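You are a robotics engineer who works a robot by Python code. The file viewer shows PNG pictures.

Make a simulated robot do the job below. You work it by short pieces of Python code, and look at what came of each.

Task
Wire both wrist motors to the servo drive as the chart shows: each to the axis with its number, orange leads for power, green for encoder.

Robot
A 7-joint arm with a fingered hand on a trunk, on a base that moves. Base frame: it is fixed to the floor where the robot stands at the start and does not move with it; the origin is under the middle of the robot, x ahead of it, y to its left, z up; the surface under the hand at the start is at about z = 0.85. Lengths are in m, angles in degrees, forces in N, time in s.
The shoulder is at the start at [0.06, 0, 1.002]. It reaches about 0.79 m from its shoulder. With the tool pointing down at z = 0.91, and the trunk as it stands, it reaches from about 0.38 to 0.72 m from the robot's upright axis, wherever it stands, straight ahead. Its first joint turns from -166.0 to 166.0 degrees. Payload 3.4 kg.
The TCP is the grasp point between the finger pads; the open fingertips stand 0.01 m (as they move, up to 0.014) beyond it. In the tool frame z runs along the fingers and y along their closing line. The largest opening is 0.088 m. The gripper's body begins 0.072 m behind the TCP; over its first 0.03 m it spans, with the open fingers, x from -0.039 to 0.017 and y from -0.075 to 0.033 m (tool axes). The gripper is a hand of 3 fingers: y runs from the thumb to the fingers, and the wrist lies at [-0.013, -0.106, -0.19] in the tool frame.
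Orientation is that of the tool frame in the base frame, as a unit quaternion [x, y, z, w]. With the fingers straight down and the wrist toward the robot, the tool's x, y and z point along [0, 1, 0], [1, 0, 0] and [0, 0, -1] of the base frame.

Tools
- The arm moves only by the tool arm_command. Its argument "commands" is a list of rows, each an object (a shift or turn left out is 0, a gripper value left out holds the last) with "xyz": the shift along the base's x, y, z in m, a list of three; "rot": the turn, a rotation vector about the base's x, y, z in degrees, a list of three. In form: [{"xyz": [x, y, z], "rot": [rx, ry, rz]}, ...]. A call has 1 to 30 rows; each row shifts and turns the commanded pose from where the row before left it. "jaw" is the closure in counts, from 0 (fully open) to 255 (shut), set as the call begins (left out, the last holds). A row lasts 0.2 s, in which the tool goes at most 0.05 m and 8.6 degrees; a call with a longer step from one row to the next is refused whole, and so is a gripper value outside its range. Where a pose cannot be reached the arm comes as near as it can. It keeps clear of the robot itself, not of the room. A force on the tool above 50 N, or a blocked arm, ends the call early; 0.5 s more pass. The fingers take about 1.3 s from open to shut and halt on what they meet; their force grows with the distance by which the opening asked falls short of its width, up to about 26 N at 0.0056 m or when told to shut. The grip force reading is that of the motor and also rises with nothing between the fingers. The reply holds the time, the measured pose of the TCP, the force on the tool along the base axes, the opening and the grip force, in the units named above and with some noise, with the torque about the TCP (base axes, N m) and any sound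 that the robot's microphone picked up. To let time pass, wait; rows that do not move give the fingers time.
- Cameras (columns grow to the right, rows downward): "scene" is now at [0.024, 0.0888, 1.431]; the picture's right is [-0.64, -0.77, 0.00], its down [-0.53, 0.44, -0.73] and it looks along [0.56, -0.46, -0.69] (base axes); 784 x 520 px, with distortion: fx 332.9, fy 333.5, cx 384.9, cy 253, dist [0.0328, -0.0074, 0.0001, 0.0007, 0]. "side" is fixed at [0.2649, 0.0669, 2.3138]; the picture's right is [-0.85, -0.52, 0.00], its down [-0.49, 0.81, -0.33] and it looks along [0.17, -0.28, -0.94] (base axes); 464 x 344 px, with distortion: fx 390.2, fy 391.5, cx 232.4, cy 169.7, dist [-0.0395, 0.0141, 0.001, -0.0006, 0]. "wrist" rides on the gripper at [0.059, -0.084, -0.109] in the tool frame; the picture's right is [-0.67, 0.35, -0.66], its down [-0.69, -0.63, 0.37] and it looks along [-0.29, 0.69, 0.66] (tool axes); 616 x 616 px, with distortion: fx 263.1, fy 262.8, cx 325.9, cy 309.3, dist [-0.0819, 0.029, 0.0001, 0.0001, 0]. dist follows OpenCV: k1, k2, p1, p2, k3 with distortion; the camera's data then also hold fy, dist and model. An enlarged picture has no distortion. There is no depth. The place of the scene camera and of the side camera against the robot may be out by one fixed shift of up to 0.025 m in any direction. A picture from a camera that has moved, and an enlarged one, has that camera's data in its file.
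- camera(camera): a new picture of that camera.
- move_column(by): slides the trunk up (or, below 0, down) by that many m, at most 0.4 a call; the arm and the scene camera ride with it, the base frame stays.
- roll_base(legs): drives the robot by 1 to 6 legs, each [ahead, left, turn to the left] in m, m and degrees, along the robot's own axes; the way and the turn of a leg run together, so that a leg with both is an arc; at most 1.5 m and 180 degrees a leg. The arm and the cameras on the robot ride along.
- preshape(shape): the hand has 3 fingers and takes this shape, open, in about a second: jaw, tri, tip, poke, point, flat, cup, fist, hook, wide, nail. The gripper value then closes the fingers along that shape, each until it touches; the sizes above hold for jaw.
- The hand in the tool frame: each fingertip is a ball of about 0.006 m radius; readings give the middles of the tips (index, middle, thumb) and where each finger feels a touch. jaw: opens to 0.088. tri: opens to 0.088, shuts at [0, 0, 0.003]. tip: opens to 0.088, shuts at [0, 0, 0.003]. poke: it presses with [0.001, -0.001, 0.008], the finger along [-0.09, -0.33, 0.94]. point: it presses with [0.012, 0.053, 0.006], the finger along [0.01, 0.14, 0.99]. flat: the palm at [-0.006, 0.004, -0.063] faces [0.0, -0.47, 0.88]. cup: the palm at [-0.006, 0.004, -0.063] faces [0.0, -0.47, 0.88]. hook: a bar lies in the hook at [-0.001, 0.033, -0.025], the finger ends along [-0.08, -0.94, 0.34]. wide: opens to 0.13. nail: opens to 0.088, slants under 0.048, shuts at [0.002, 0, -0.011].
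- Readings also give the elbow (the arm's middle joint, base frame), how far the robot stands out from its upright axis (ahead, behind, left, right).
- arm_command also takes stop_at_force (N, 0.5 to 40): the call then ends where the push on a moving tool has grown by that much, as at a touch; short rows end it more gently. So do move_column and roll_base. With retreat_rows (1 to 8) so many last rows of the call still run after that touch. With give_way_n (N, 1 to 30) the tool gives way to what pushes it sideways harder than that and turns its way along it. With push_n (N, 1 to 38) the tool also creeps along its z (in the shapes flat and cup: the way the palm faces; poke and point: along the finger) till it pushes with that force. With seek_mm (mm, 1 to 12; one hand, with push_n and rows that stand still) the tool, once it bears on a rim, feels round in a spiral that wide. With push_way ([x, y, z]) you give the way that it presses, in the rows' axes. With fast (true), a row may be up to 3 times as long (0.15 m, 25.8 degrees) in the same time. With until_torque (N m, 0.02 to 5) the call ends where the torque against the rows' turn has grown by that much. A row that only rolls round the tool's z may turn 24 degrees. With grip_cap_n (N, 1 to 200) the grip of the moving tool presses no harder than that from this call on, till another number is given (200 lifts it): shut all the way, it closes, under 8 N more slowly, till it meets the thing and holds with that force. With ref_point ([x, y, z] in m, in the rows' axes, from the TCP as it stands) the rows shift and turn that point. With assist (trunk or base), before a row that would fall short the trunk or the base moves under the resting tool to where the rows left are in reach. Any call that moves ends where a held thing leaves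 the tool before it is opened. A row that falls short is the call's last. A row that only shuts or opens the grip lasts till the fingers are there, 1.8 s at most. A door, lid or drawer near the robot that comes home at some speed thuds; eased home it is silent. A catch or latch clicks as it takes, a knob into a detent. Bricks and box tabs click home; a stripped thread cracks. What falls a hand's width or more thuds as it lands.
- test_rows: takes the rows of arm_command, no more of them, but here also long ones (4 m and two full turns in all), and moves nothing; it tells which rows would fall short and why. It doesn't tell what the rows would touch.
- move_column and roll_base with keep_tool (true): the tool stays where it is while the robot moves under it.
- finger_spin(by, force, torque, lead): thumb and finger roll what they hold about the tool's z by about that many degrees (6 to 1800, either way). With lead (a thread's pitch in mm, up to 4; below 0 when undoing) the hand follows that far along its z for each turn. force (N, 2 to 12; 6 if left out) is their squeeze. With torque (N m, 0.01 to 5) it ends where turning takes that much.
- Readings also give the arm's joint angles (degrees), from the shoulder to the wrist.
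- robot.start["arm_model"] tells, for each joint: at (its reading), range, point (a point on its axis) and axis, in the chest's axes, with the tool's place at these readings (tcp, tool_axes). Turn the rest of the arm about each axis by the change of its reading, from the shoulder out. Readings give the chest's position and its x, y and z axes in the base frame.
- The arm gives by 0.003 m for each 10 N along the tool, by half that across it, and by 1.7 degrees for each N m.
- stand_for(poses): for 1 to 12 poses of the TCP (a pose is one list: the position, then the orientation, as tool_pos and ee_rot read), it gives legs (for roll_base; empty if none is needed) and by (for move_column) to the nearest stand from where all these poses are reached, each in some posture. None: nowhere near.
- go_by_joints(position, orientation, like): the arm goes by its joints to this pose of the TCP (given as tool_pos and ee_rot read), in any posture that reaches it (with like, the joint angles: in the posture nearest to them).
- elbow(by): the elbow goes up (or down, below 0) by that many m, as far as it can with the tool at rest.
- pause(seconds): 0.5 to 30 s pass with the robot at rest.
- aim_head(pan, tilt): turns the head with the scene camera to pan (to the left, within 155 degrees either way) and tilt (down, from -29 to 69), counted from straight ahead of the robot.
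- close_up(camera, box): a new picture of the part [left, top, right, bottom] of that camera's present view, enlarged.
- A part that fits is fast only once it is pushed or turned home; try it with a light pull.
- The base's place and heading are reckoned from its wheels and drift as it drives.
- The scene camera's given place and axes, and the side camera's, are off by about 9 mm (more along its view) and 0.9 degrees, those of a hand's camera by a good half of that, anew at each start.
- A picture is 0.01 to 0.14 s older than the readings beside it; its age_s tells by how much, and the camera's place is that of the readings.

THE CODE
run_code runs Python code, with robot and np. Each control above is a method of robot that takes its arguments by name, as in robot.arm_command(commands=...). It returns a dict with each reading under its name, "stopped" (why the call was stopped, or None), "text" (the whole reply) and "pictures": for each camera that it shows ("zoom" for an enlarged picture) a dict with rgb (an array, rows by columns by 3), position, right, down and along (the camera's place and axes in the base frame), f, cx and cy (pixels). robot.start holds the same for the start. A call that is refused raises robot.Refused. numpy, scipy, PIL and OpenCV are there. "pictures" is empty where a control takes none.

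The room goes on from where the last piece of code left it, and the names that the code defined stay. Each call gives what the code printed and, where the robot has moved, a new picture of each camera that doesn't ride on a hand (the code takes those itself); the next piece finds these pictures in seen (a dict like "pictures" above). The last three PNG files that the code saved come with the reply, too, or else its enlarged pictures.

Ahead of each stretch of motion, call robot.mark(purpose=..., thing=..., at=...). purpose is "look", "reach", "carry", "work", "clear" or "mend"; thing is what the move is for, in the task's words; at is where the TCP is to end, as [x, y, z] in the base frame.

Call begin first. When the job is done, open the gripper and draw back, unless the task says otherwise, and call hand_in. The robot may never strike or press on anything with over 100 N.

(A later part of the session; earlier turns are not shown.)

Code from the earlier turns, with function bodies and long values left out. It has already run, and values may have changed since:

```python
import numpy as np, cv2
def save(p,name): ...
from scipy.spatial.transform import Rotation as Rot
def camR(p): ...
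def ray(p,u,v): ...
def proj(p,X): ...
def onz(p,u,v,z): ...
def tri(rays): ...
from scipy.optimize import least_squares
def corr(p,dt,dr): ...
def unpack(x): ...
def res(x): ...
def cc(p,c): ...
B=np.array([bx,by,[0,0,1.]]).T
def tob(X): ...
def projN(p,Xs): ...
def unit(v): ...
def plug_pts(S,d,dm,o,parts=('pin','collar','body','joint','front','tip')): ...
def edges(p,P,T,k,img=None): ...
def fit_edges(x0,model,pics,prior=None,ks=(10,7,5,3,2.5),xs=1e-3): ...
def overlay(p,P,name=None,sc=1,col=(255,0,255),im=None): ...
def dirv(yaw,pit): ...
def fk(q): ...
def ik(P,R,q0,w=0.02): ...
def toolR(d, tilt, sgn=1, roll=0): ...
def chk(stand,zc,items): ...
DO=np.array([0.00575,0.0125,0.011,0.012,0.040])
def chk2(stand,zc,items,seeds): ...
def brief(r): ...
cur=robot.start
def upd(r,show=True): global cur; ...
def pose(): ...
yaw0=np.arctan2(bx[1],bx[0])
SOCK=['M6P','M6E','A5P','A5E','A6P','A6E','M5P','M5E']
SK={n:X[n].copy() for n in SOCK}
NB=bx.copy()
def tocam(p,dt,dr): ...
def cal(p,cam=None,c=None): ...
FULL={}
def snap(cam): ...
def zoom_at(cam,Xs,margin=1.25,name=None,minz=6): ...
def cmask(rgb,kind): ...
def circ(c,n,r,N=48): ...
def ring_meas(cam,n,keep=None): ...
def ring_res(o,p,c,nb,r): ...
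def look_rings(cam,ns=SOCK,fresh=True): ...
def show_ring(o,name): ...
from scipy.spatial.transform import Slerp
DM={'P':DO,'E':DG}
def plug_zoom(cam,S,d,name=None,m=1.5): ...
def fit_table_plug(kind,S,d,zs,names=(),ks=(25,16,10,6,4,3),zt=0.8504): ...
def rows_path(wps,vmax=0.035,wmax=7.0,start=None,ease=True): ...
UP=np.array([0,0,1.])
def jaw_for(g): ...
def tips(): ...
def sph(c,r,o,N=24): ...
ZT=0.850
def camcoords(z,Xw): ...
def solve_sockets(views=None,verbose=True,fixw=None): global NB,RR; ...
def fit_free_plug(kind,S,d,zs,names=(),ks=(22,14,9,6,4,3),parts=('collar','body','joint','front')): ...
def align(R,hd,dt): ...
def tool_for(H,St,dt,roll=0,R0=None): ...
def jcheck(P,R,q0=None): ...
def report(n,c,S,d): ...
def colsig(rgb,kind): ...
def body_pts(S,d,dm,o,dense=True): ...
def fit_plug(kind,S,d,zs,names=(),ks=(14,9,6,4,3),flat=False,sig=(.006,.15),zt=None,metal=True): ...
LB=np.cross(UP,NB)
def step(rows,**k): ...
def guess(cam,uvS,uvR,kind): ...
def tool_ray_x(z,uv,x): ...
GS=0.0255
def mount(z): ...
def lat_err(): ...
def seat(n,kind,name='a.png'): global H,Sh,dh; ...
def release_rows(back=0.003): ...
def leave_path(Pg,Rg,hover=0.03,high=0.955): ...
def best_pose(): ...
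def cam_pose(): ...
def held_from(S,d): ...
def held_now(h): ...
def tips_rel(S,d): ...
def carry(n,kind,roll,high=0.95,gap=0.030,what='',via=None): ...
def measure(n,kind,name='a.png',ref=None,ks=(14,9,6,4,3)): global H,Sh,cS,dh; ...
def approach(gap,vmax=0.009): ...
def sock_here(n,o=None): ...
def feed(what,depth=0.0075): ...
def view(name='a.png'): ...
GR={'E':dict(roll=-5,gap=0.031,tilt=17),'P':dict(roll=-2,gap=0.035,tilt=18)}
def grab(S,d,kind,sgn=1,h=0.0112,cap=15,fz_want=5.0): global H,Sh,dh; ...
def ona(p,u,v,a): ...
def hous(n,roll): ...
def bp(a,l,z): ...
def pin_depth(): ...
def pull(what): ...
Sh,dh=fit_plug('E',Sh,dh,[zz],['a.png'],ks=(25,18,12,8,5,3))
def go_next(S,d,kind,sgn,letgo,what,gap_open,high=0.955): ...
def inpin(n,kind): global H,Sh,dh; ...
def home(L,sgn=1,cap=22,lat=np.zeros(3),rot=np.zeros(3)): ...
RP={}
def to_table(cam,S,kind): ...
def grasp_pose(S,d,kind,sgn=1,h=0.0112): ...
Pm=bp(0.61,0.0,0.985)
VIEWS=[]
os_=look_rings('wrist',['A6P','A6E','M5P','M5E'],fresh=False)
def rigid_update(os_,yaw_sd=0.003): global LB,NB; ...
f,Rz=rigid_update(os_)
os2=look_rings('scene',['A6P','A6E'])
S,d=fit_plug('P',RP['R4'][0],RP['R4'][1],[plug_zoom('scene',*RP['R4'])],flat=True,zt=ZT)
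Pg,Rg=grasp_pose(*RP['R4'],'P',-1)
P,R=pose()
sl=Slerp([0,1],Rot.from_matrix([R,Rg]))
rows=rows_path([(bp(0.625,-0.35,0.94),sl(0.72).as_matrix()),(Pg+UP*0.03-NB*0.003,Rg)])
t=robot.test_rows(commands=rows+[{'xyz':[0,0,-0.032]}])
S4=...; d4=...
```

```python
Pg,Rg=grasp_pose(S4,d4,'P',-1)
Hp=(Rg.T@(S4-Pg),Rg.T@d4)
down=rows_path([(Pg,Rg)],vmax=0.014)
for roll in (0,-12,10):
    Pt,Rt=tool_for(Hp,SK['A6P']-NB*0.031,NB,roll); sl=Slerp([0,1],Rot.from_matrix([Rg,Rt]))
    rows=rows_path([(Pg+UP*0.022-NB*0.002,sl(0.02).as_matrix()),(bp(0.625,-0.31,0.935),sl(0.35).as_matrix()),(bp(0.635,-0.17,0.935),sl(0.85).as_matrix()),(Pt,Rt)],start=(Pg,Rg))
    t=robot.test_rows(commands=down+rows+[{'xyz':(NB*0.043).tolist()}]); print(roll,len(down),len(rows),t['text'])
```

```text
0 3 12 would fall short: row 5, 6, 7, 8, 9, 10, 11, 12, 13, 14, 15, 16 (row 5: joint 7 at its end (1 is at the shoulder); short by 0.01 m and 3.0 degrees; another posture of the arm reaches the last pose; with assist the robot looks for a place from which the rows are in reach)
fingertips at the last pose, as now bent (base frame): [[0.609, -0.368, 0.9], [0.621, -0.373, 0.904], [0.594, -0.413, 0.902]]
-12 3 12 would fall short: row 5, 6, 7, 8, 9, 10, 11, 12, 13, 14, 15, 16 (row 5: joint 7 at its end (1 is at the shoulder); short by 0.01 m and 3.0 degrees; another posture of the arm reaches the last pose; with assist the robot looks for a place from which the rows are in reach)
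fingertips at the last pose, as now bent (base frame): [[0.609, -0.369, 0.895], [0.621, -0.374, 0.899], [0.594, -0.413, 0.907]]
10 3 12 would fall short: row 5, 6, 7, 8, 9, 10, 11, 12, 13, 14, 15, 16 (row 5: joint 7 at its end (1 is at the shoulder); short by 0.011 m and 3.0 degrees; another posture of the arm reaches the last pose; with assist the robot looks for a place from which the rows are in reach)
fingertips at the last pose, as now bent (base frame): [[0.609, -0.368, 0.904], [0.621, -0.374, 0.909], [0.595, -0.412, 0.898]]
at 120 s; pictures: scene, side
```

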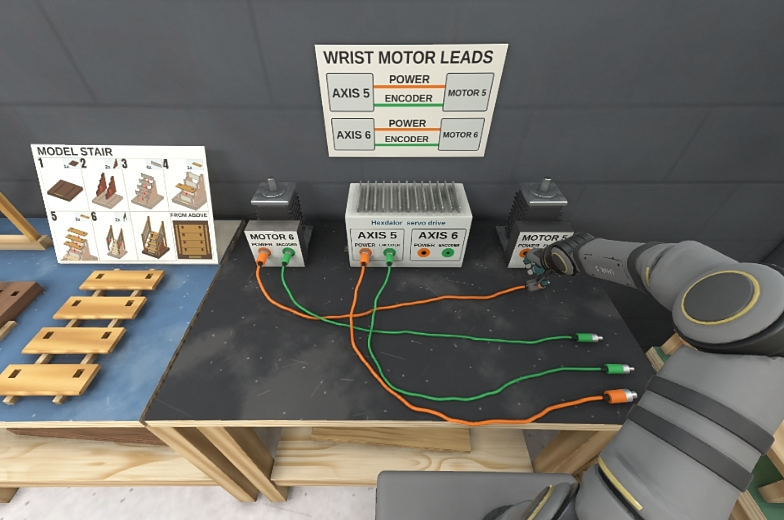

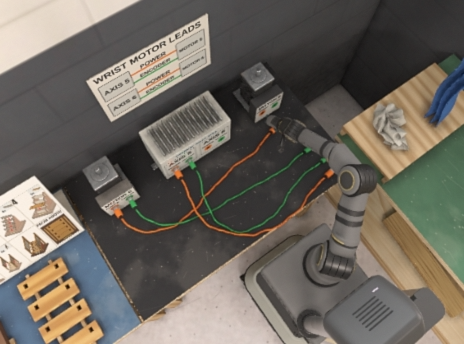

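```python
def ik3(P,R,q0,j3):
    def r(q):
        p,Rr,pts=fk(q); return np.r_[(p-P)*1000,Rot.from_matrix(Rr@R.T).as_rotvec()*300,(q[2]-j3)*2,0.002*(q-q0)]
    s=least_squares(r,q0,max_nfev=100); return s.x,np.linalg.norm(s.fun[:6])
q0=np.array(cur['joint angles']); Pc,Rc_,_=fk(q0)
for rng in (np.arange(38,-21,-4),np.arange(42,80,6)):
    q=q0.copy()
    for j3 in rng:
        q,e=ik3(Pc,Rc_,q,j3); print(q.round(0),round(e,1),'elbow z',round(fk(q)[2][3][2]+cur['chest position'][2],3))
print(cur['elbow'])
```

```text
[  51.   46.   38.   93.  118.  -14. -174.] 0.0 elbow z 1.241
[  48.   45.   34.   93.  125.  -13. -178.] 0.0 elbow z 1.245
[  45.   44.   30.   93.  134.  -11. -185.] 0.0 elbow z 1.249
[  42.   42.   26.   93.  144.  -10. -193.] 0.0 elbow z 1.252
[  39.   42.   22.   93.  156.   -9. -203.] 0.0 elbow z 1.254
[  36.   41.   18.   93.  170.   -8. -215.] 0.0 elbow z 1.256
[  33.   40.   14.   93.  184.   -8. -227.] 0.0 elbow z 1.258
[  30.   40.   10.   93.  198.   -9. -239.] 0.0 elbow z 1.259
[  27.   40.    6.   93.  210.   -9. -249.] 0.0 elbow z 1.26
[  23.   39.    2.   93.  220.  -10. -257.] 0.0 elbow z 1.26
[  20.   39.   -2.   93.  228.  -11. -264.] 0.0 elbow z 1.26
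[  17.   40.   -6.   93.  235.  -13. -269.] 0.0 elbow z 1.26
[  14.   40.  -10.   93.  241.  -14. -273.] 0.0 elbow z 1.259
[  11.   40.  -14.   93.  246.  -16. -276.] 0.0 elbow z 1.258
[   8.   41.  -18.   93.  250.  -17. -278.] 0.0 elbow z 1.256
[  53.   48.   42.   93.  112.  -16. -170.] 0.0 elbow z 1.236
[  57.   51.   48.   93.  105.  -20. -166.] 0.0 elbow z 1.227
[  61.   55.   54.   93.   98.  -24. -164.] 0.0 elbow z 1.215
[  64.   59.   60.   93.   92.  -28. -163.] 0.0 elbow z 1.2
[  67.   64.   66.   93.   87.  -33. -163.] 0.0 elbow z 1.182
[  70.   70.   72.   93.   82.  -38. -164.] 0.0 elbow z 1.16
[  72.   76.   78.   93.   77.  -44. -166.] 0.0 elbow z 1.135
[0.1158, -0.4258, 1.2394]
at 120 s; pictures: none, as the robot has not moved
```

```python
Rch=np.array(cur['chest axes']).T; cch=np.array(cur['chest position'])
def fkw(q): p,R,pts=fk(q); return Rch@p+cch,Rch@R,pts@Rch.T+cch
def ikw(P,R,q0,j3=None):
    a=(Rch.T@(P-cch),Rch.T@R)
    return ik(*a,np.array(q0,float)) if j3 is None else ik3(*a,np.array(q0,float),j3)
print('fk check',fkw(q0)[0]-pose()[0])
HP=np.array([[0,0,0.009],[-0.042,0,0.015],[-0.024,0.045,-0.03],[0.02,0.045,-0.03],[-0.039,0.033,-0.072],[-0.039,-0.075,-0.09],[0.075,-0.11,-0.12],[-0.055,-0.05,-0.115]])
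def show_joint_path(qa,qb):
    for s in np.linspace(0,1,9):
        P,R,pts=fkw(qa+(qb-qa)*s); h=(P+HP@R.T)@B; dpin=B.T@(R@Hp[1])
        print(round(s,2),'tcp',tob(P).round(3),'max a',h[:,0].max().round(3),'min z',h[:,2].min().round(3),'pin yaw/pitch',np.degrees(np.arctan2(dpin[1],dpin[0])).round(),np.degrees(np.arcsin(dpin[2])).round(),'elbow',tob(pts[3]).round(2))
Pl=Pg+UP*0.05-NB*0.02
qa,e=ikw(Pl,Rg,q0,44); print('lifted',qa.round(0),e)
Pt,Rt=tool_for(Hp,SK['A6P']-NB*0.031,NB,0)
Pe=Pt-NB*0.035+UP*0.025
for j3 in (0,20):
    qb,e=ikw(Pe,Rt,[-2,57,0,61,49,52,-123],j3); print('end',qb.round(0),e); show_joint_path(qa,qb)
t=robot.test_rows(commands=down+rows_path([(Pg+UP*0.022,Rg),(Pl,Rg)],start=(Pg,Rg))); print(t['text'])
```

```text
fk check [ 0.0009 -0.0009  0.0004]
lifted [  57.   43.   44.   98.  116.  -16. -172.] 2.0083502003916654e-05
end [   4.   37.   -0.   89.   51.   52. -132.] 7.499502774662647e-05
0.0 tcp [ 0.638 -0.382  0.911] max a 0.685 min z 0.903 pin yaw/pitch -78.0 -0.0 elbow [ 0.26 -0.34  1.26]
0.12 tcp [ 0.67  -0.361  0.92 ] max a 0.713 min z 0.912 pin yaw/pitch -71.0 5.0 elbow [ 0.27 -0.33  1.26]
0.25 tcp [ 0.695 -0.329  0.929] max a 0.733 min z 0.921 pin yaw/pitch -63.0 8.0 elbow [ 0.28 -0.31  1.26]
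0.38 tcp [ 0.71  -0.289  0.937] max a 0.743 min z 0.929 pin yaw/pitch -53.0 11.0 elbow [ 0.29 -0.3   1.26]
0.5 tcp [ 0.715 -0.245  0.941] max a 0.747 min z 0.933 pin yaw/pitch -43.0 12.0 elbow [ 0.3  -0.28  1.26]
0.62 tcp [ 0.708 -0.201  0.942] max a 0.745 min z 0.934 pin yaw/pitch -31.0 12.0 elbow [ 0.31 -0.26  1.26]
0.75 tcp [ 0.69  -0.163  0.939] max a 0.731 min z 0.931 pin yaw/pitch -20.0 10.0 elbow [ 0.31 -0.24  1.26]
0.88 tcp [ 0.663 -0.133  0.935] max a 0.707 min z 0.927 pin yaw/pitch -9.0 6.0 elbow [ 0.31 -0.22  1.27]
1.0 tcp [ 0.631 -0.114  0.931] max a 0.675 min z 0.923 pin yaw/pitch 0.0 -0.0 elbow [ 0.31 -0.2   1.27]
end [  19.   38.   20.   89.   37.   47. -124.] 6.336926039730186e-05
0.0 tcp [ 0.638 -0.382  0.911] max a 0.685 min z 0.903 pin yaw/pitch -78.0 -0.0 elbow [ 0.26 -0.34  1.26]
0.12 tcp [ 0.672 -0.36   0.927] max a 0.714 min z 0.919 pin yaw/pitch -71.0 5.0 elbow [ 0.27 -0.33  1.26]
0.25 tcp [ 0.698 -0.327  0.941] max a 0.735 min z 0.933 pin yaw/pitch -63.0 8.0 elbow [ 0.28 -0.32  1.26]
0.38 tcp [ 0.713 -0.286  0.952] max a 0.745 min z 0.945 pin yaw/pitch -53.0 11.0 elbow [ 0.29 -0.31  1.26]
0.5 tcp [ 0.717 -0.24   0.958] max a 0.75 min z 0.95 pin yaw/pitch -43.0 12.0 elbow [ 0.29 -0.3   1.26]
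0.62 tcp [ 0.709 -0.196  0.957] max a 0.747 min z 0.95 pin yaw/pitch -31.0 12.0 elbow [ 0.3  -0.28  1.26]
0.75 tcp [ 0.69  -0.158  0.952] max a 0.732 min z 0.944 pin yaw/pitch -20.0 10.0 elbow [ 0.3  -0.27  1.26]
0.88 tcp [ 0.663 -0.13   0.942] max a 0.707 min z 0.934 pin yaw/pitch -9.0 6.0 elbow [ 0.31 -0.26  1.26]
1.0 tcp [ 0.631 -0.114  0.931] max a 0.675 min z 0.923 pin yaw/pitch 0.0 -0.0 elbow [ 0.31 -0.24  1.27]
every row is in reach
fingertips at the last pose, as now bent (base frame): [[0.454, -0.609, 0.905], [0.452, -0.622, 0.909], [0.407, -0.604, 0.907]]
at 120 s; pictures: scene, side
```

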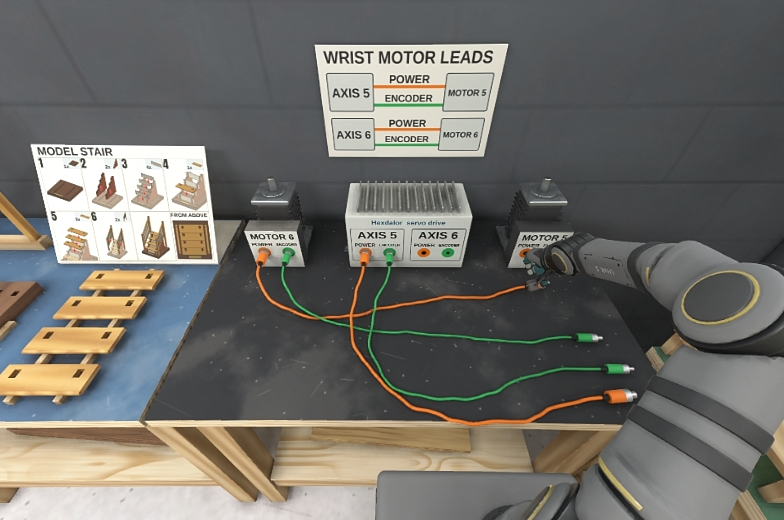

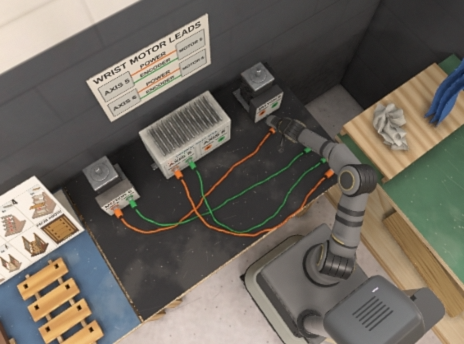

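```python
def plugR(yaw,pitch,roll,Hh=Hp):
    d=dirv(yaw0+np.radians(yaw),np.radians(pitch)); return tool_for(Hh,np.zeros(3),d,roll)[1]
res_={}
for pit in (10,18,26):
  for ro in (0,15,-15):
    wps=[(Pg+UP*0.022-NB*0.002,Rg),(bp(0.635,-0.375,0.92),plugR(-78,pit*0.8,ro*0.8)),(bp(0.625,-0.30,0.945),plugR(-55,pit,ro)),(bp(0.63,-0.17,0.94),plugR(-15,pit*0.4,ro*0.4)),(Pt,Rt)]
    rows=rows_path(wps,start=(Pg,Rg))
    t=robot.test_rows(commands=down+rows+[{'xyz':(NB*0.043).tolist()}]); print(pit,ro,len(rows),t['text'].split('\n')[0][:150])
```

```text
10 0 14 would fall short: row 9, 10, 11, 12, 13, 14, 15, 16, 17, 18 (row 9: joint 7 at its end (1 is at the shoulder); short by 0.014 m and 4.0 degrees; anoth
10 15 15 every row is in reach
10 -15 15 would fall short: row 8, 9, 10, 11, 12, 13, 14, 15, 16, 17, 18, 19 (row 8: joint 7 at its end (1 is at the shoulder); short by 0.022 m and 6.0 degrees
18 0 15 every row is in reach
18 15 16 every row is in reach
18 -15 16 would fall short: row 11, 12, 13, 14, 15, 16, 17, 18, 19, 20 (row 11: joint 7 at its end (1 is at the shoulder); short by 0.019 m and 6.0 degrees; ano
26 0 16 every row is in reach
26 15 17 every row is in reach
26 -15 17 would fall short: row 13, 14, 15, 16, 17, 18, 19, 20, 21 (row 13: joint 7 at its end (1 is at the shoulder); short by 0.008 m and 3.0 degrees; another
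at 120 s; pictures: scene, side
```

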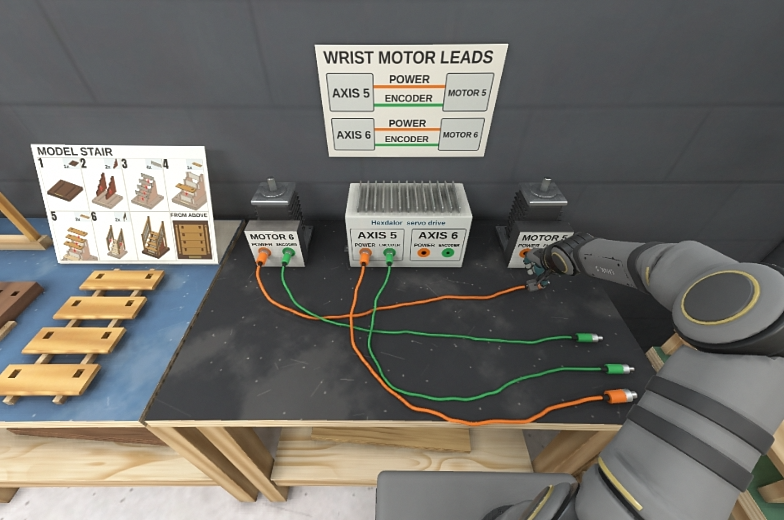

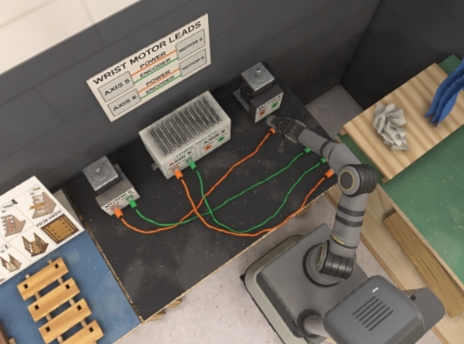

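```python
def body_pts(S,d,dm,o,dense=True):
    rp,Lp,R,Lc,Lb=dm; w=o-S; w=w-d*(w@d); D=np.linalg.norm(w); e1=w/D; e2=np.cross(d,e1); P=[];T=[]; a=np.arccos(R/D)
    for sg in (1,-1):
        for s in np.linspace(-Lb+0.004,-Lc-0.001,30): P.append(S+d*s+R*(np.cos(a)*e1+sg*np.sin(a)*e2)); T.append(d)
    for a in np.radians(np.linspace(-76,76,36)): P.append(S-d*Lc+R*(np.cos(a)*e1+np.sin(a)*e2)); T.append(-np.sin(a)*e1+np.cos(a)*e2)
    return np.array(P),np.array(T)
# outline of the plug's back end as seen in this picture, kept as a template for the grip in which the pin is hidden
zR4=plug_zoom('wrist',S4,d4); SR4,dR4=S4.copy(),d4.copy()
grab(S4,d4,'P',sgn=-1,h=0.0118,cap=16,fz_want=3.5)
```

```text
{'stopped': None, 'clock': 121.6, 'tool_pos': [0.4487, -0.6131, 0.8624], 'ft_force': [0.3, 0.6, 3.0], 'wrist_torque': [-0.01, -0.02, 0.0], 'finger_gap': 0.0337, 'grasp_force': 0.1, 'joint angles': [47.6, 50.9, 34.4, 91.6, 104.4, -11.5, -160.2]} base [-0.0161, -0.2064, -23.6] chest z 1.088
  >> ['touch: [[0.0079, 0.0241, 0.0107], -, -]', "joints allow a turn about the tool's z of: [0.0, 0.0]"]
asked [  2.9   0.7 -29.8] moved [  2.4   0.8 -29. ] turn [ 0.1  -0.05  0.01] F [0.  0.7 3. ]
tip heights [ 7.5 11.5  9.6]
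{'stopped': None, 'clock': 124.2, 'tool_pos': [0.4484, -0.6128, 0.8624], 'ft_force': [0.4, 0.3, 2.6], 'wrist_torque': [0.0, -0.05, 0.01], 'finger_gap': 0.0137, 'grasp_force': 16.1, 'joint angles': [47.4, 50.6, 33.8, 91.9, 103.9, -10.8, -159.3]} base [-0.0161, -0.2064, -23.6] chest z 1.0879
  >> ['mean force: [1.03, 0.9, 3.26]', 'touch: [[0.0052, 0.0091, 0.0045], [-0.0087, 0.0092, 0.0029], [0.0012, -0.013, 0.0018]]', "joints allow a turn about the tool's z of: [0.0, 0.0]"]
asked [ 0.   0.  -0.2] moved [-0.4  0.2  0. ] turn [ 0.1  -0.3   0.05] F [0.2 0.4 2.6]
[[0.0052, 0.0106, 0.0033], [-0.0093, 0.0117, 0.0026], [0.0013, -0.0162, 0.0024]] tip heights [ 7.7 12.8  9.6]
plug bench [ 0.6626 -0.4114  0.8612] yaw -79.5 pitch 0.2 inl 6 28 0 in tool [-29.2  -0.8  10.7] [-0.952 -0.027  0.304]
in hand [-28.5  -1.7  11.5] [-0.952 -0.026  0.306] tips (along, across, inward) [[-34.9, 11.4, -2.5], [-21.4, 12.9, 2.6], [-30.8, -15.3, -0.4]]
at 124 s; pictures: scene, side, a.png
```

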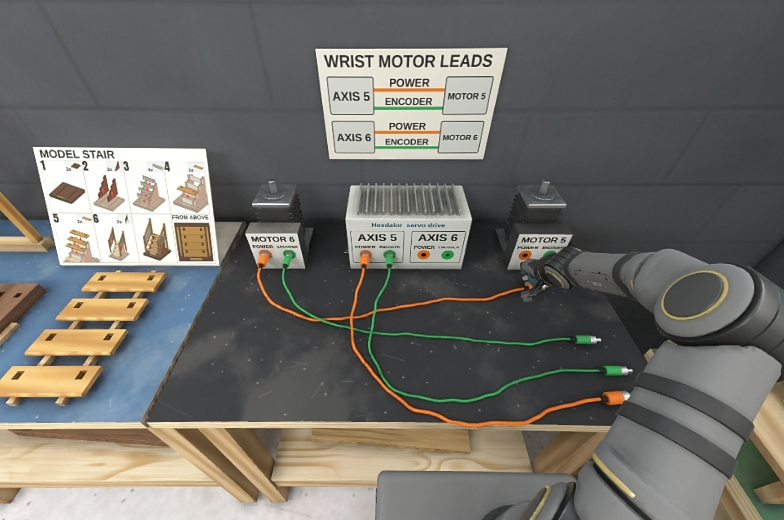

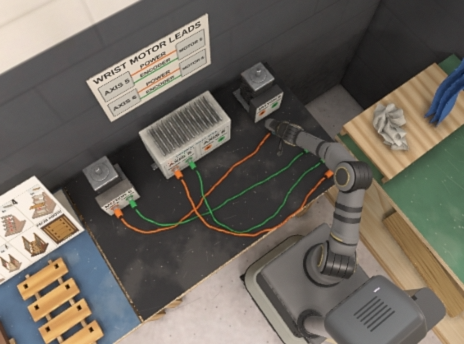

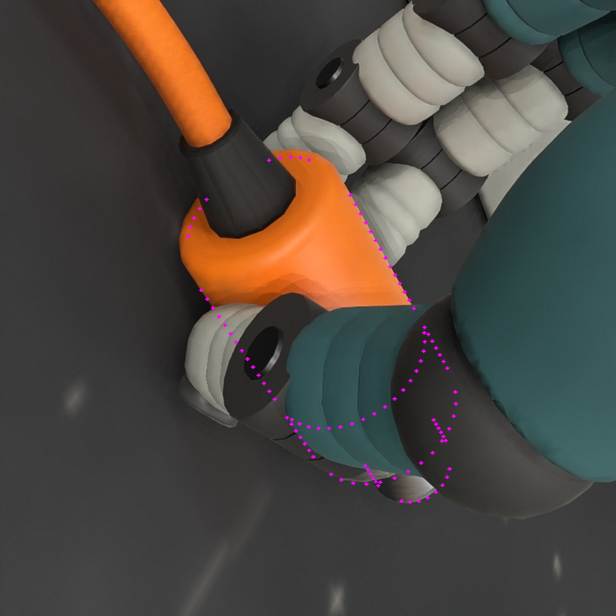

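```python
def rear_pts(S,d,dm,o,ex_):
    rf,rb,Lb=ex_; R=dm[2]; w=o-S; w=w-d*(w@d); D=np.linalg.norm(w); e1=w/D; e2=np.cross(d,e1); P=[];T=[]
    def tp(a):
        e=np.cos(a)*e1+np.sin(a)*e2; c=S-d*(Lb-rf)+e*(R-rf); v=o-c; A_,B_=e@v,-(d@v); m=np.hypot(A_,B_)
        ph=np.arctan2(B_,A_)-np.arccos(rf/m); return c+rf*(np.cos(ph)*e-np.sin(ph)*d)
    for a in np.radians(np.r_[np.linspace(92,128,10),np.linspace(232,268,10)]):
        p=tp(a); P.append(p); T.append(unit(tp(a+0.01)-p))
    for a in np.radians(np.linspace(-75,75,20)): P.append(S-d*Lb+rb*(np.cos(a)*e1+np.sin(a)*e2)); T.append(-np.sin(a)*e1+np.cos(a)*e2)
    return np.array(P),np.array(T)
def cat(*a): return np.vstack([x[0] for x in a]),np.vstack([x[1] for x in a])
def fit_col(kind,x0,model,ps,prior,ks):
    x=np.array(x0,float); cs=[colsig(p['rgb'],kind) for p in ps]
    for k in ks:
        E=[edges(p,*model(x,p),k,c) for p,c in zip(ps,cs)]
        rr=lambda x:np.concatenate([((projN(p,model(x,p)[0])-e[0])*e[1]).sum(1)*e[2] for p,e in zip(ps,E)]+[prior(x)])
        s=least_squares(rr,x,loss='cauchy',f_scale=max(0.4,k/6),x_scale=1e-3); x=s.x
    return x,s,E
p=cal(zR4); x0=np.r_[SR4,np.arctan2(dR4[1],dR4[0]),0,0.003,0.0062,0.040]
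m=lambda x,p: cat(body_pts(x[:3],dirv(x[3],x[4]),DO,p['position']),rear_pts(x[:3],dirv(x[3],x[4]),DO,p['position'],x[5:]))
x,s,E=fit_col('P',x0,m,[p],lambda x:(x-x0)/np.array([.001,.001,.001,.02,.002,.003,.003,.003]),(8,5,4,3,2.5)); EXO=x[5:].copy()
print(EXO*1000,(x[:3]-SR4)*1000,np.median(np.abs(s.fun))); overlay(p,m(x,p)[0],'a.png')
def fit_rear(kind,S,d,zs,names=(),ks=(12,8,5,4,3,2.5),ex_=None,sig=(.006,.15)):
    dm=DM[kind]; ex_=EXO if ex_ is None else ex_; ps=[cal(z) if 'done' not in z else z for z in zs]
    m=lambda x,p: cat(body_pts(x[:3],dirv(x[3],x[4]),dm,p['position']),rear_pts(x[:3],dirv(x[3],x[4]),dm,p['position'],ex_))
    x0=np.r_[S,np.arctan2(d[1],d[0]),np.arcsin(d[2])]; sg=np.array([sig[0]]*3+[sig[1]]*2)
    x,s,E=fit_col(kind,x0,m,ps,lambda x:(x-x0)/sg*0.5,ks); S,d=x[:3],dirv(x[3],x[4]); good=(np.abs(s.fun[:136])<0.8)&(E[0][2]>0.5)
    for p,nm in zip(ps,names): overlay(p,np.vstack([m(x,p)[0],plug_pts(S,d,dm,p['position'],('pin','tip','front','collar'))[0]]),nm)
    print('plug bench',tob(S).round(4),'yaw',np.degrees(x[3]-yaw0).round(1),'pitch',np.degrees(x[4]).round(1),'inl',[int(good[a:b].sum()) for a,b in [(0,30),(30,60),(60,96),(96,106),(106,116),(116,136)]])
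    return S,d
zz=plug_zoom('wrist',Sh,dh,m=1.1)
Sh,dh=fit_rear('P',Sh,dh,[zz],['b.png']); tips_rel(Sh,dh); H=held_from(Sh,dh)
```

```text
[ 2.3561  5.8553 39.9425] [0.0097 0.0203 0.0227] 0.08751047254007602
plug bench [ 0.6627 -0.41    0.8609] yaw -78.9 pitch -0.5 inl [7, 29, 0, 10, 10, 20]
in hand [-27.2  -1.4  11.4] [-0.949 -0.016  0.316] tips (along, across, inward) [[-33.4, 11.4, -2.6], [-19.9, 12.8, 2.7], [-29.6, -15.3, -0.5]]
at 124 s; pictures: a.png, b.png
```

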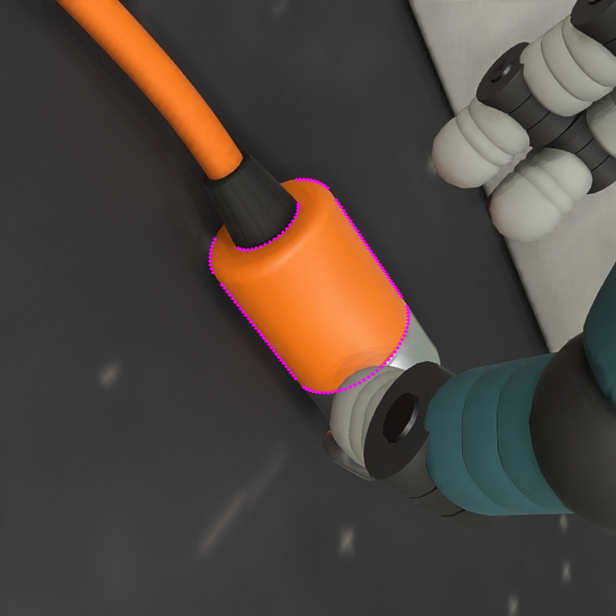

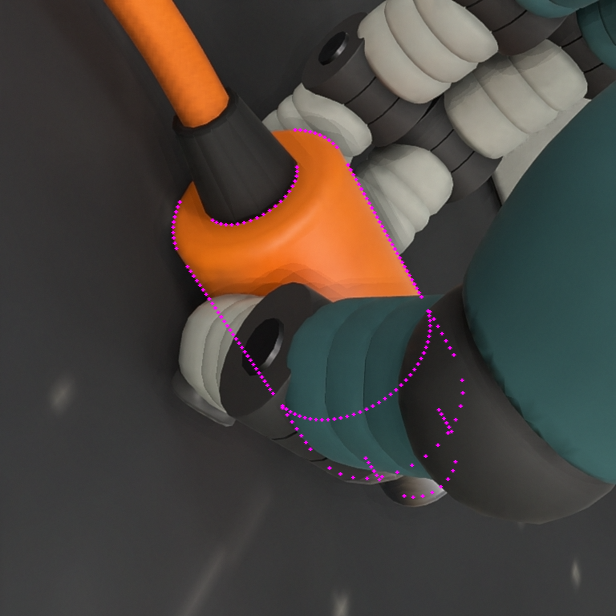

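```python
Hp=H
Pt,Rt=tool_for(H,SK['A6P']-NB*0.031,NB,0); P,R=pose()
for pit,ro in ((14,10),(18,15),(24,15)):
    wps=[(P+UP*0.022-NB*0.002,R),(bp(0.635,-0.375,0.92),plugR(-78,pit*0.8,ro*0.8,H)),(bp(0.625,-0.30,0.945),plugR(-55,pit,ro,H)),(bp(0.63,-0.17,0.94),plugR(-15,pit*0.4,ro*0.4,H)),(Pt,Rt)]
    rows=rows_path(wps)
    t=robot.test_rows(commands=rows+[{'xyz':(NB*0.043).tolist()}]); print(pit,ro,len(rows),t['text'].split('\n')[0][:150])
    if 'every row' in t['text']: break
def measure_rear(n,kind,ref,name='a.png',ex_=None):
    global H,Sh,dh,cS
    snap('wrist'); Sh,dh=held_now(H)
    Sh,dh=fit_rear(kind,Sh,dh,[plug_zoom('wrist',Sh,dh,m=1.1)],[name],ex_=ex_); H=held_from(Sh,dh); cs=[]
    for m_ in ref:
        o=ring_meas('wrist',m_)
        if o is not None and o['cov']>0.5: cs.append((sock_here(m_,o)+SK[n]-SK[m_],o['cov']**4))
    cS=np.average([c for c,w in cs],0,[w for c,w in cs]) if cs else SK[n].copy()
    if not cs: print('no ring seen, using map')
    report(n,cS,Sh,dh); tips_rel(Sh,dh)
if 'every row' in t['text']:
    robot.mark(purpose='carry',thing='orange power plug to the POWER socket of axis 6',at=Pt.tolist())
    r=step(rows); print(r['fingertips'])
    measure_rear('A6P','P',['A6P','A6E']); save(FULL['wrist'],'b.png')
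    snap('scene'); zs_=zoom_at('scene',[Sh-dh*0.06,SK['A6P'],SK['A6E'],SK['A5E']],1.1); p=cal(zs_); overlay(p,np.vstack([plug_pts(Sh,dh,DO,p['position'],('pin','collar','body','rear','joint'))[0],circ(cS,NB,0.016)[0]]),'c.png');
```

```text
14 10 15 every row is in reach
{'stopped': None, 'clock': 127.9, 'tool_pos': [0.5667, -0.3737, 0.9061], 'ft_force': [0.2, -0.6, -0.7], 'wrist_torque': [0.01, -0.02, 0.0], 'finger_gap': 0.0138, 'grasp_force': 10.8, 'joint angles': [28.2, 55.0, 39.4, 76.1, 11.3, 44.1, -110.8]} base [-0.0161, -0.2064, -23.6] chest z 1.0878
  >> ['touch: [[0.0034, 0.0082, 0.0032], [-0.0085, 0.0084, 0.0036], [-0.0002, -0.0138, 0.0019]]', "joints allow a turn about the tool's z of: [230.0, -60.0]"]
asked [  9.  267.4  45.9] moved [ 12.2 266.5  43.7] turn [-0.45 -0.52 78.63] F [ 0.4 -0.5 -0.7]
[[0.0053, 0.0116, 0.0027], [-0.0092, 0.0109, 0.0028], [-0.0003, -0.017, 0.0031]]
plug bench [ 0.698  -0.1156  0.9047] yaw 0.1 pitch -1.3 inl [8, 28, 0, 10, 10, 19]
socket here - map [-1.2  0.8  0.3] cov 0.57 rms 0.33
socket here - map [-1.   1.1  0.1] cov 0.96 rms 0.32
pin tip - hole (ahead,left,up) mm [-14.7  -2.3  -1.8] yaw -0.0 pitch -1.3
in hand [-27.   -2.   12.1] [-0.94  -0.012  0.341] tips (along, across, inward) [[-33.7, 13.3, -2.2], [-20.0, 12.7, 2.6], [-28.0, -15.3, -0.7]]
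at 128 s; pictures: scene, side, a.png, b.png, c.png
```

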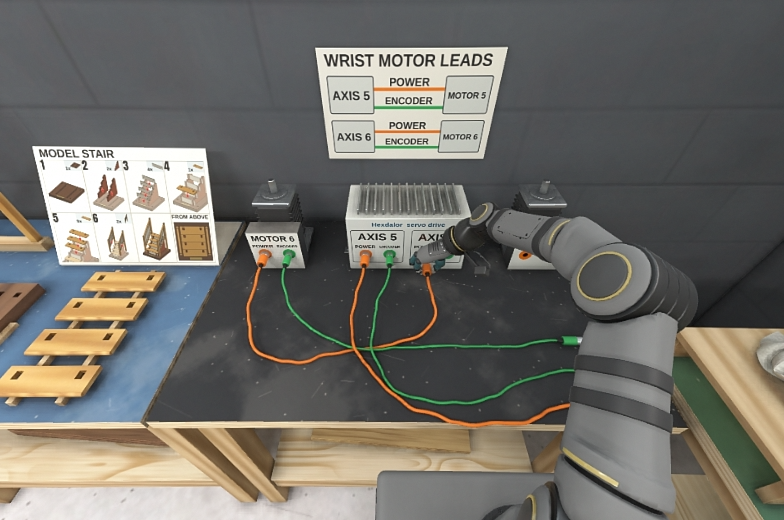

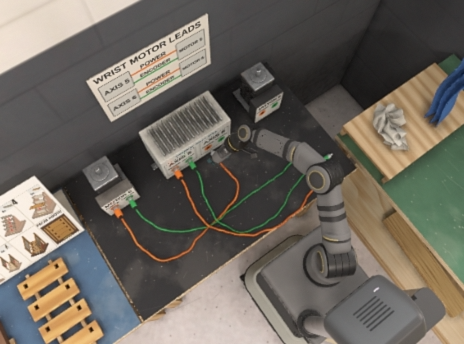

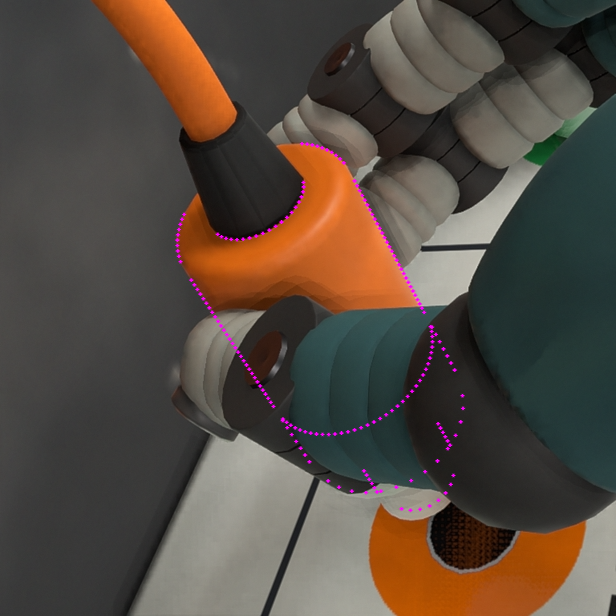

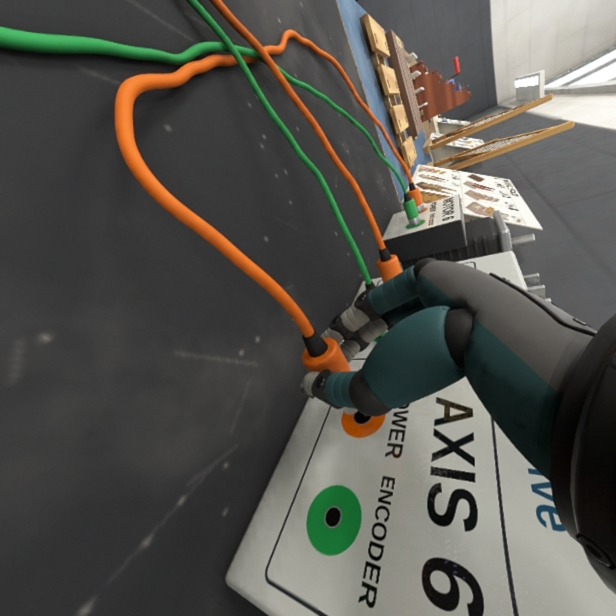

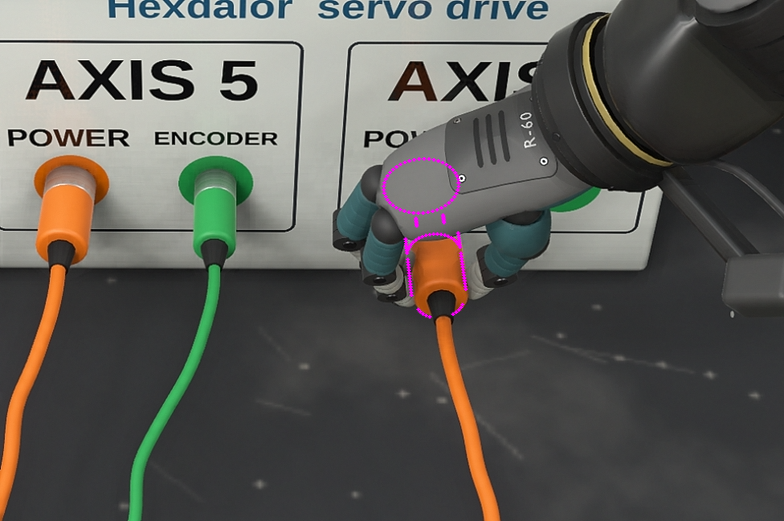

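```python
cFar=cS.copy()
r=approach(0.0035); measure_rear('A6P','P',['A6P','A6E']); print('vs far reading',(tob(cS-cFar)*1000).round(1))
def scene_check(ref,kind,name='c.png'):
    # where the scene camera sees the plug's back end, against the wrist camera's estimate, after lining it up on a ring
    snap('scene'); zs_=zoom_at('scene',[Sh-dh*0.06,SK['A6P'],SK['A5E']] if ref is None else ref,1.1); return zs_
zs_=scene_check(None,'P'); p=cal(zs_); overlay(p,np.vstack([plug_pts(Sh,dh,DO,p['position'],('body','rear','joint'))[0]]+[circ(SK[n]+cS-SK['A6P'],NB,0.016)[0] for n in ('A5E','A5P')]),'c.png');
```

```text
{'stopped': None, 'clock': 129.0, 'tool_pos': [0.5768, -0.3761, 0.9074], 'ft_force': [0.1, -0.4, -0.7], 'wrist_torque': [-0.02, 0.02, -0.01], 'finger_gap': 0.0141, 'grasp_force': 10.9, 'joint angles': [26.6, 56.2, 38.8, 73.2, 10.6, 44.3, -110.4]} base [-0.016, -0.2064, -23.6] chest z 1.0878
  >> ['touch: [[0.0048, 0.0079, 0.0029], [-0.0103, 0.0079, 0.0029], [0.0008, -0.0131, 0.002]]', "joints allow a turn about the tool's z of: [220.0, -50.0]"]
asked [11.1  2.4  0.9] moved [10.2  1.9  1.3] turn [-0.5  -1.05  0.12] F [ 0.3 -0.3 -0.7]
plug bench [ 0.7087 -0.1134  0.9053] yaw 0.0 pitch -0.2 inl [8, 28, 0, 9, 10, 19]
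socket here - map [-0.6  1.1 -0.2] cov 0.95 rms 0.35
pin tip - hole (ahead,left,up) mm [-4.4 -0.2 -0.6] yaw -0.1 pitch -0.2
in hand [-26.7  -2.1  12. ] [-0.941 -0.014  0.338] tips (along, across, inward) [[-33.5, 12.5, -3.7], [-18.7, 13.2, 2.7], [-28.4, -15.5, -1.2]]
vs far reading [ 0.4  0.1 -0.4]
at 129 s; pictures: scene, side, a.png, c.png
```

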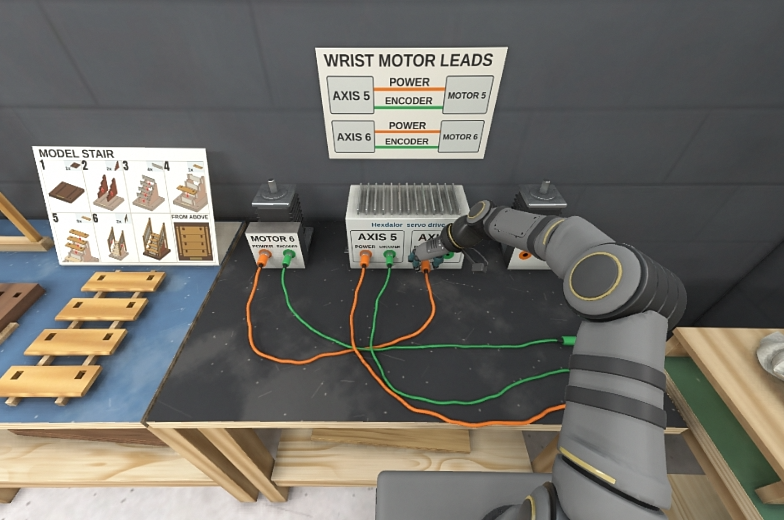

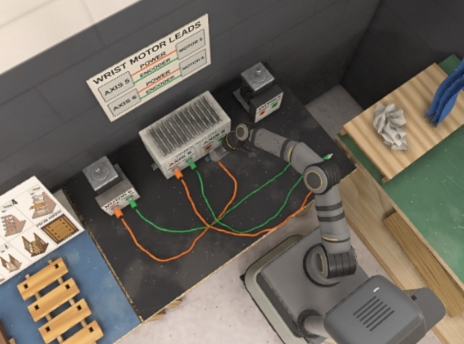

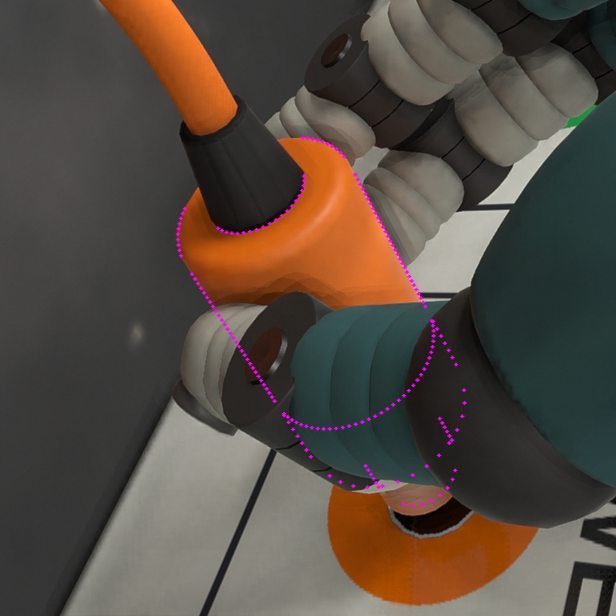

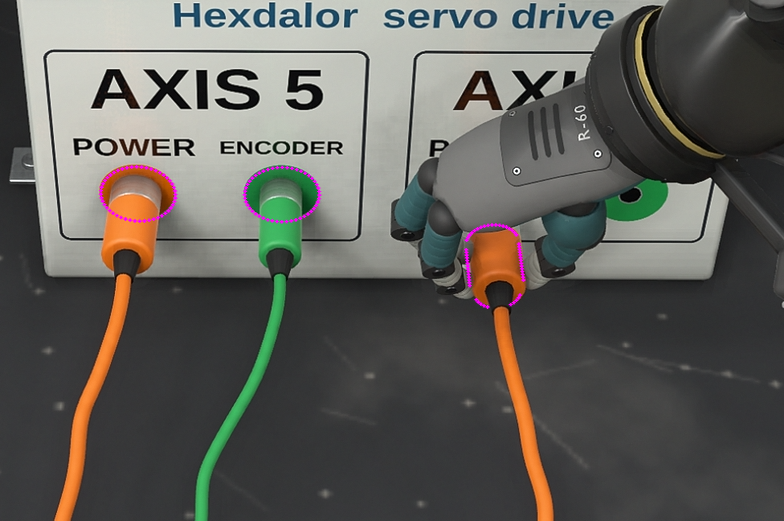

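```python
def scene_lateral(n,kind,refs):
    zs_=zoom_at('scene',[Sh-dh*0.05,Sh+dh*0.01],1.1); p=cal(zs_); dm=DM[kind]
    def m(x,p):
        P,T=body_pts(Sh+LB*x[0],Rot.from_rotvec([0,0,x[1]]).apply(dh),dm,p['position']); return P[:60],T[:60]
    x,s,E=fit_col(kind,[0,0],m,[p],lambda x:x/np.array([.01,.02]),(6,4,3,2.5))
    overlay(p,m(x,p)[0],'c.png'); print('scene: plug left by',round(x[0]*1000,2),'yaw',np.degrees(x[1]).round(1),'inl',int((np.abs(s.fun[:60])<0.6).sum()))
    offs=[]
    for r_ in refs:
        z=zoom_at('scene',circ(SK[r_],NB,0.02)[0]); p=cal(z); c0=SK[r_]+cS-SK[n]
        def m2(x,p):
            P,T=circ(c0+LB*x[0]+UP*x[1],NB,0.016,64); return P,T
        x2,s2,_=fit_col(r_[-1],[0,0],m2,[p],lambda x:x/0.02,(6,4,3,2.5)); offs.append(x2[0]); print('  ring',r_,'left by',(x2*1000).round(2),'inl',int((np.abs(s2.fun[:64])<0.6).sum()))
    return x[0]-np.mean(offs)
dl=scene_lateral('A6P','P',['A5E','A6E']); print('plug relative to the wrist estimate, left by',round(dl*1000,2))
```

```text
scene: plug left by -0.72 yaw 0.6 inl 27
  ring A5E left by [0.45 1.28] inl 62
  ring A6E left by [0.3  0.84] inl 61
plug relative to the wrist estimate, left by -1.09
at 129 s; pictures: c.png
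```

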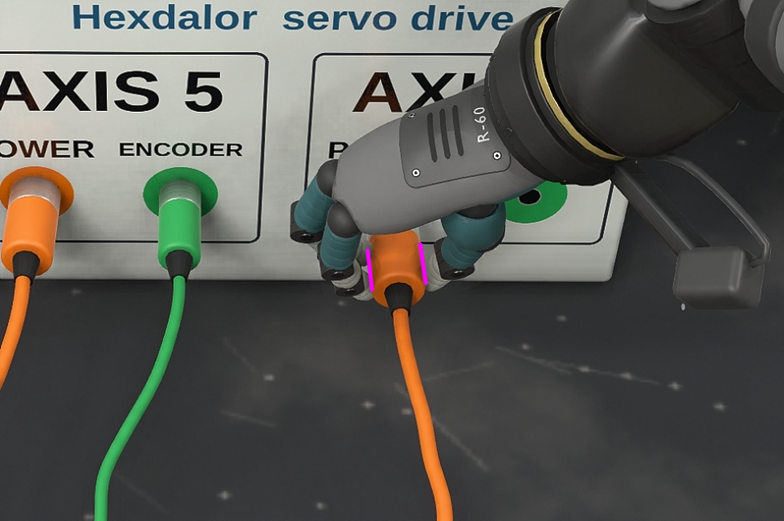

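```python
def feed(what,depth=0.006,bias=np.zeros(3)):
    robot.mark(purpose='work',thing=what,at=(pose()[0]+NB*0.017).tolist())
    e,g=lat_err(); e=e+bias; L=g+depth; n=int(np.ceil((L-0.0005)/0.002))
    rows=[{'xyz':(e+NB*0.0005).tolist()}]+[{'xyz':(NB*(L-0.0005)/n).tolist()}]*n
    return step(rows,stop_at_force=4)
r=feed('push the orange plug into the POWER socket of axis 6',bias=LB*0.0005-UP*0.0004); print(r['fingertips'])
measure_rear('A6P','P',['A6E'])
```

```text
{'stopped': None, 'clock': 130.9, 'tool_pos': [0.5846, -0.3791, 0.9071], 'ft_force': [-2.6, 0.5, -0.7], 'wrist_torque': [-0.02, 0.02, -0.02], 'finger_gap': 0.0138, 'grasp_force': 16.4, 'joint angles': [24.9, 57.9, 38.1, 69.4, 10.0, 45.9, -109.6]} base [-0.0161, -0.2064, -23.6] chest z 1.0878
  >> ['touch: [[0.0046, 0.0079, 0.0032], [-0.0086, 0.0088, 0.0028], [0.0012, -0.0129, 0.0024]]', "joints allow a turn about the tool's z of: [220.0, -40.0]"]
asked [10.4  0.7  0.2] moved [ 8.3  0.4 -0.3] turn [0.09 0.13 0.01] F [-2.6 -0.6 -0.7]
[[0.0051, 0.0104, 0.004], [-0.0086, 0.0112, 0.0036], [0.0006, -0.0172, 0.0035]]
plug bench [ 0.7177 -0.111   0.9037] yaw -0.2 pitch -2.3 inl [8, 28, 0, 9, 10, 19]
socket here - map [-0.2  1.5 -1.3] cov 0.93 rms 0.34
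pin tip - hole (ahead,left,up) mm [ 4.2  1.7 -1.5] yaw -0.4 pitch -2.3
in hand [-26.2  -1.7  12.9] [-0.929 -0.016  0.371] tips (along, across, inward) [[-32.5, 11.6, -3.3], [-20.0, 12.6, 2.1], [-28.1, -15.9, -1.2]]
at 131 s; pictures: scene, side, a.png
```

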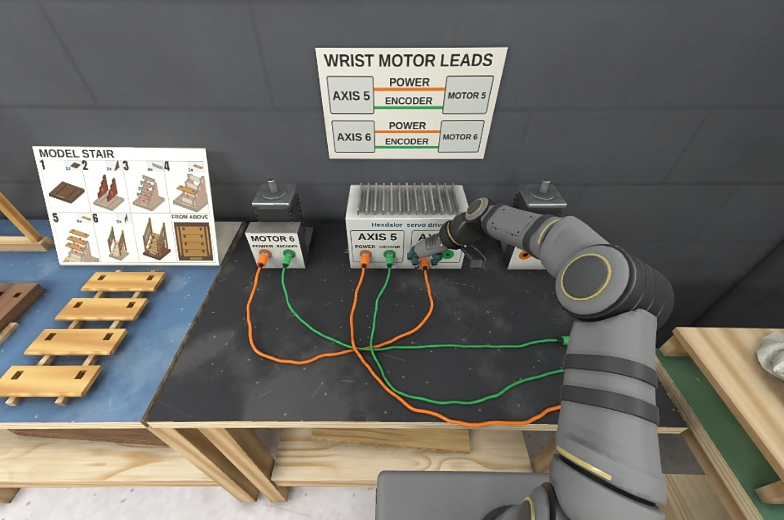

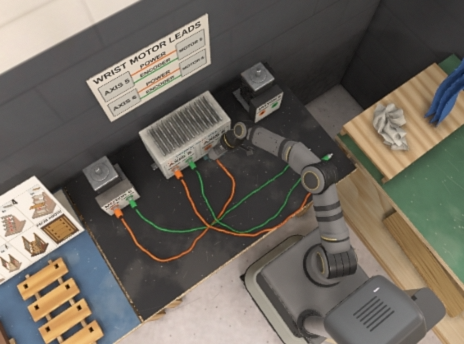

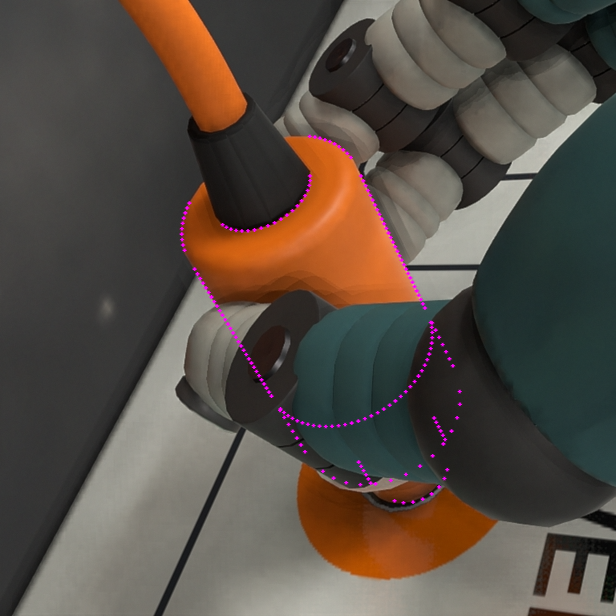

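```python
def pull(what,want=4.5):
    f=-(np.array(cur['ft_force'])@NB); L=(max(f,0)+want)*0.0006
    robot.mark(purpose='work',thing=what,at=(pose()[0]-NB*L).tolist())
    r=step([{'xyz':(-NB*L/4).tolist()}]*4+[{}]); view('b.png'); return r
r=home(0.0165,sgn=-1,lat=-UP*0.0008,rot=-LB*0.8); view()
if 'snap' in r['text']: r=pull('light pull on the orange plug in axis 6')
snap('scene'); zoom_at('scene',[SK['A6P']+LB*0.09,SK['A6E'],SK['A6P']-NB*0.06],1.2,'c.png');
```

```text
{'stopped': None, 'clock': 133.4, 'tool_pos': [0.5953, -0.3822, 0.9065], 'ft_force': [-14.6, 7.1, -1.4], 'wrist_torque': [0.01, 0.01, 0.05], 'finger_gap': 0.0126, 'grasp_force': 22.0, 'joint angles': [22.9, 61.8, 37.9, 62.2, 8.8, 50.0, -111.5]} base [-0.0161, -0.2064, -23.6] chest z 1.0862
  >> ['touch: [[0.0018, 0.0088, 0.0029], [-0.0066, 0.0078, 0.0028], [0.0027, -0.0131, 0.0024]]', "joints allow a turn about the tool's z of: [210.0, -30.0]", 'heard: snap']
asked [16.5 -0.8 -0.8] moved [11.   1.5 -0.6] turn [-0.02 -0.86  2.57] F [-16.2   0.6  -1.4]
[[0.0018, 0.0103, 0.0037], [-0.0084, 0.0111, 0.0022], [0.0025, -0.0163, 0.0026]]
{'stopped': None, 'clock': 134.6, 'tool_pos': [0.5922, -0.3838, 0.9053], 'ft_force': [3.3, -1.4, -2.7], 'wrist_torque': [0.03, -0.04, -0.06], 'finger_gap': 0.0121, 'grasp_force': 21.9, 'joint angles': [24.8, 59.9, 38.7, 66.6, 9.4, 47.5, -112.3]} base [-0.0158, -0.2065, -23.6] chest z 1.0859
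  >> ['touch: [[-0.0005, 0.0094, 0.0031], [-0.0071, 0.0087, 0.0035], [-0.0023, -0.0133, 0.0018]]', "joints allow a turn about the tool's z of: [220.0, -40.0]"]
asked [-12.4  -0.    0. ] moved [-2.2 -2.7 -1.2] turn [-0.03 -0.49 -0.49] F [ 3.6  0.  -2.7]
at 135 s; pictures: scene, side, a.png, b.png, c.png
```

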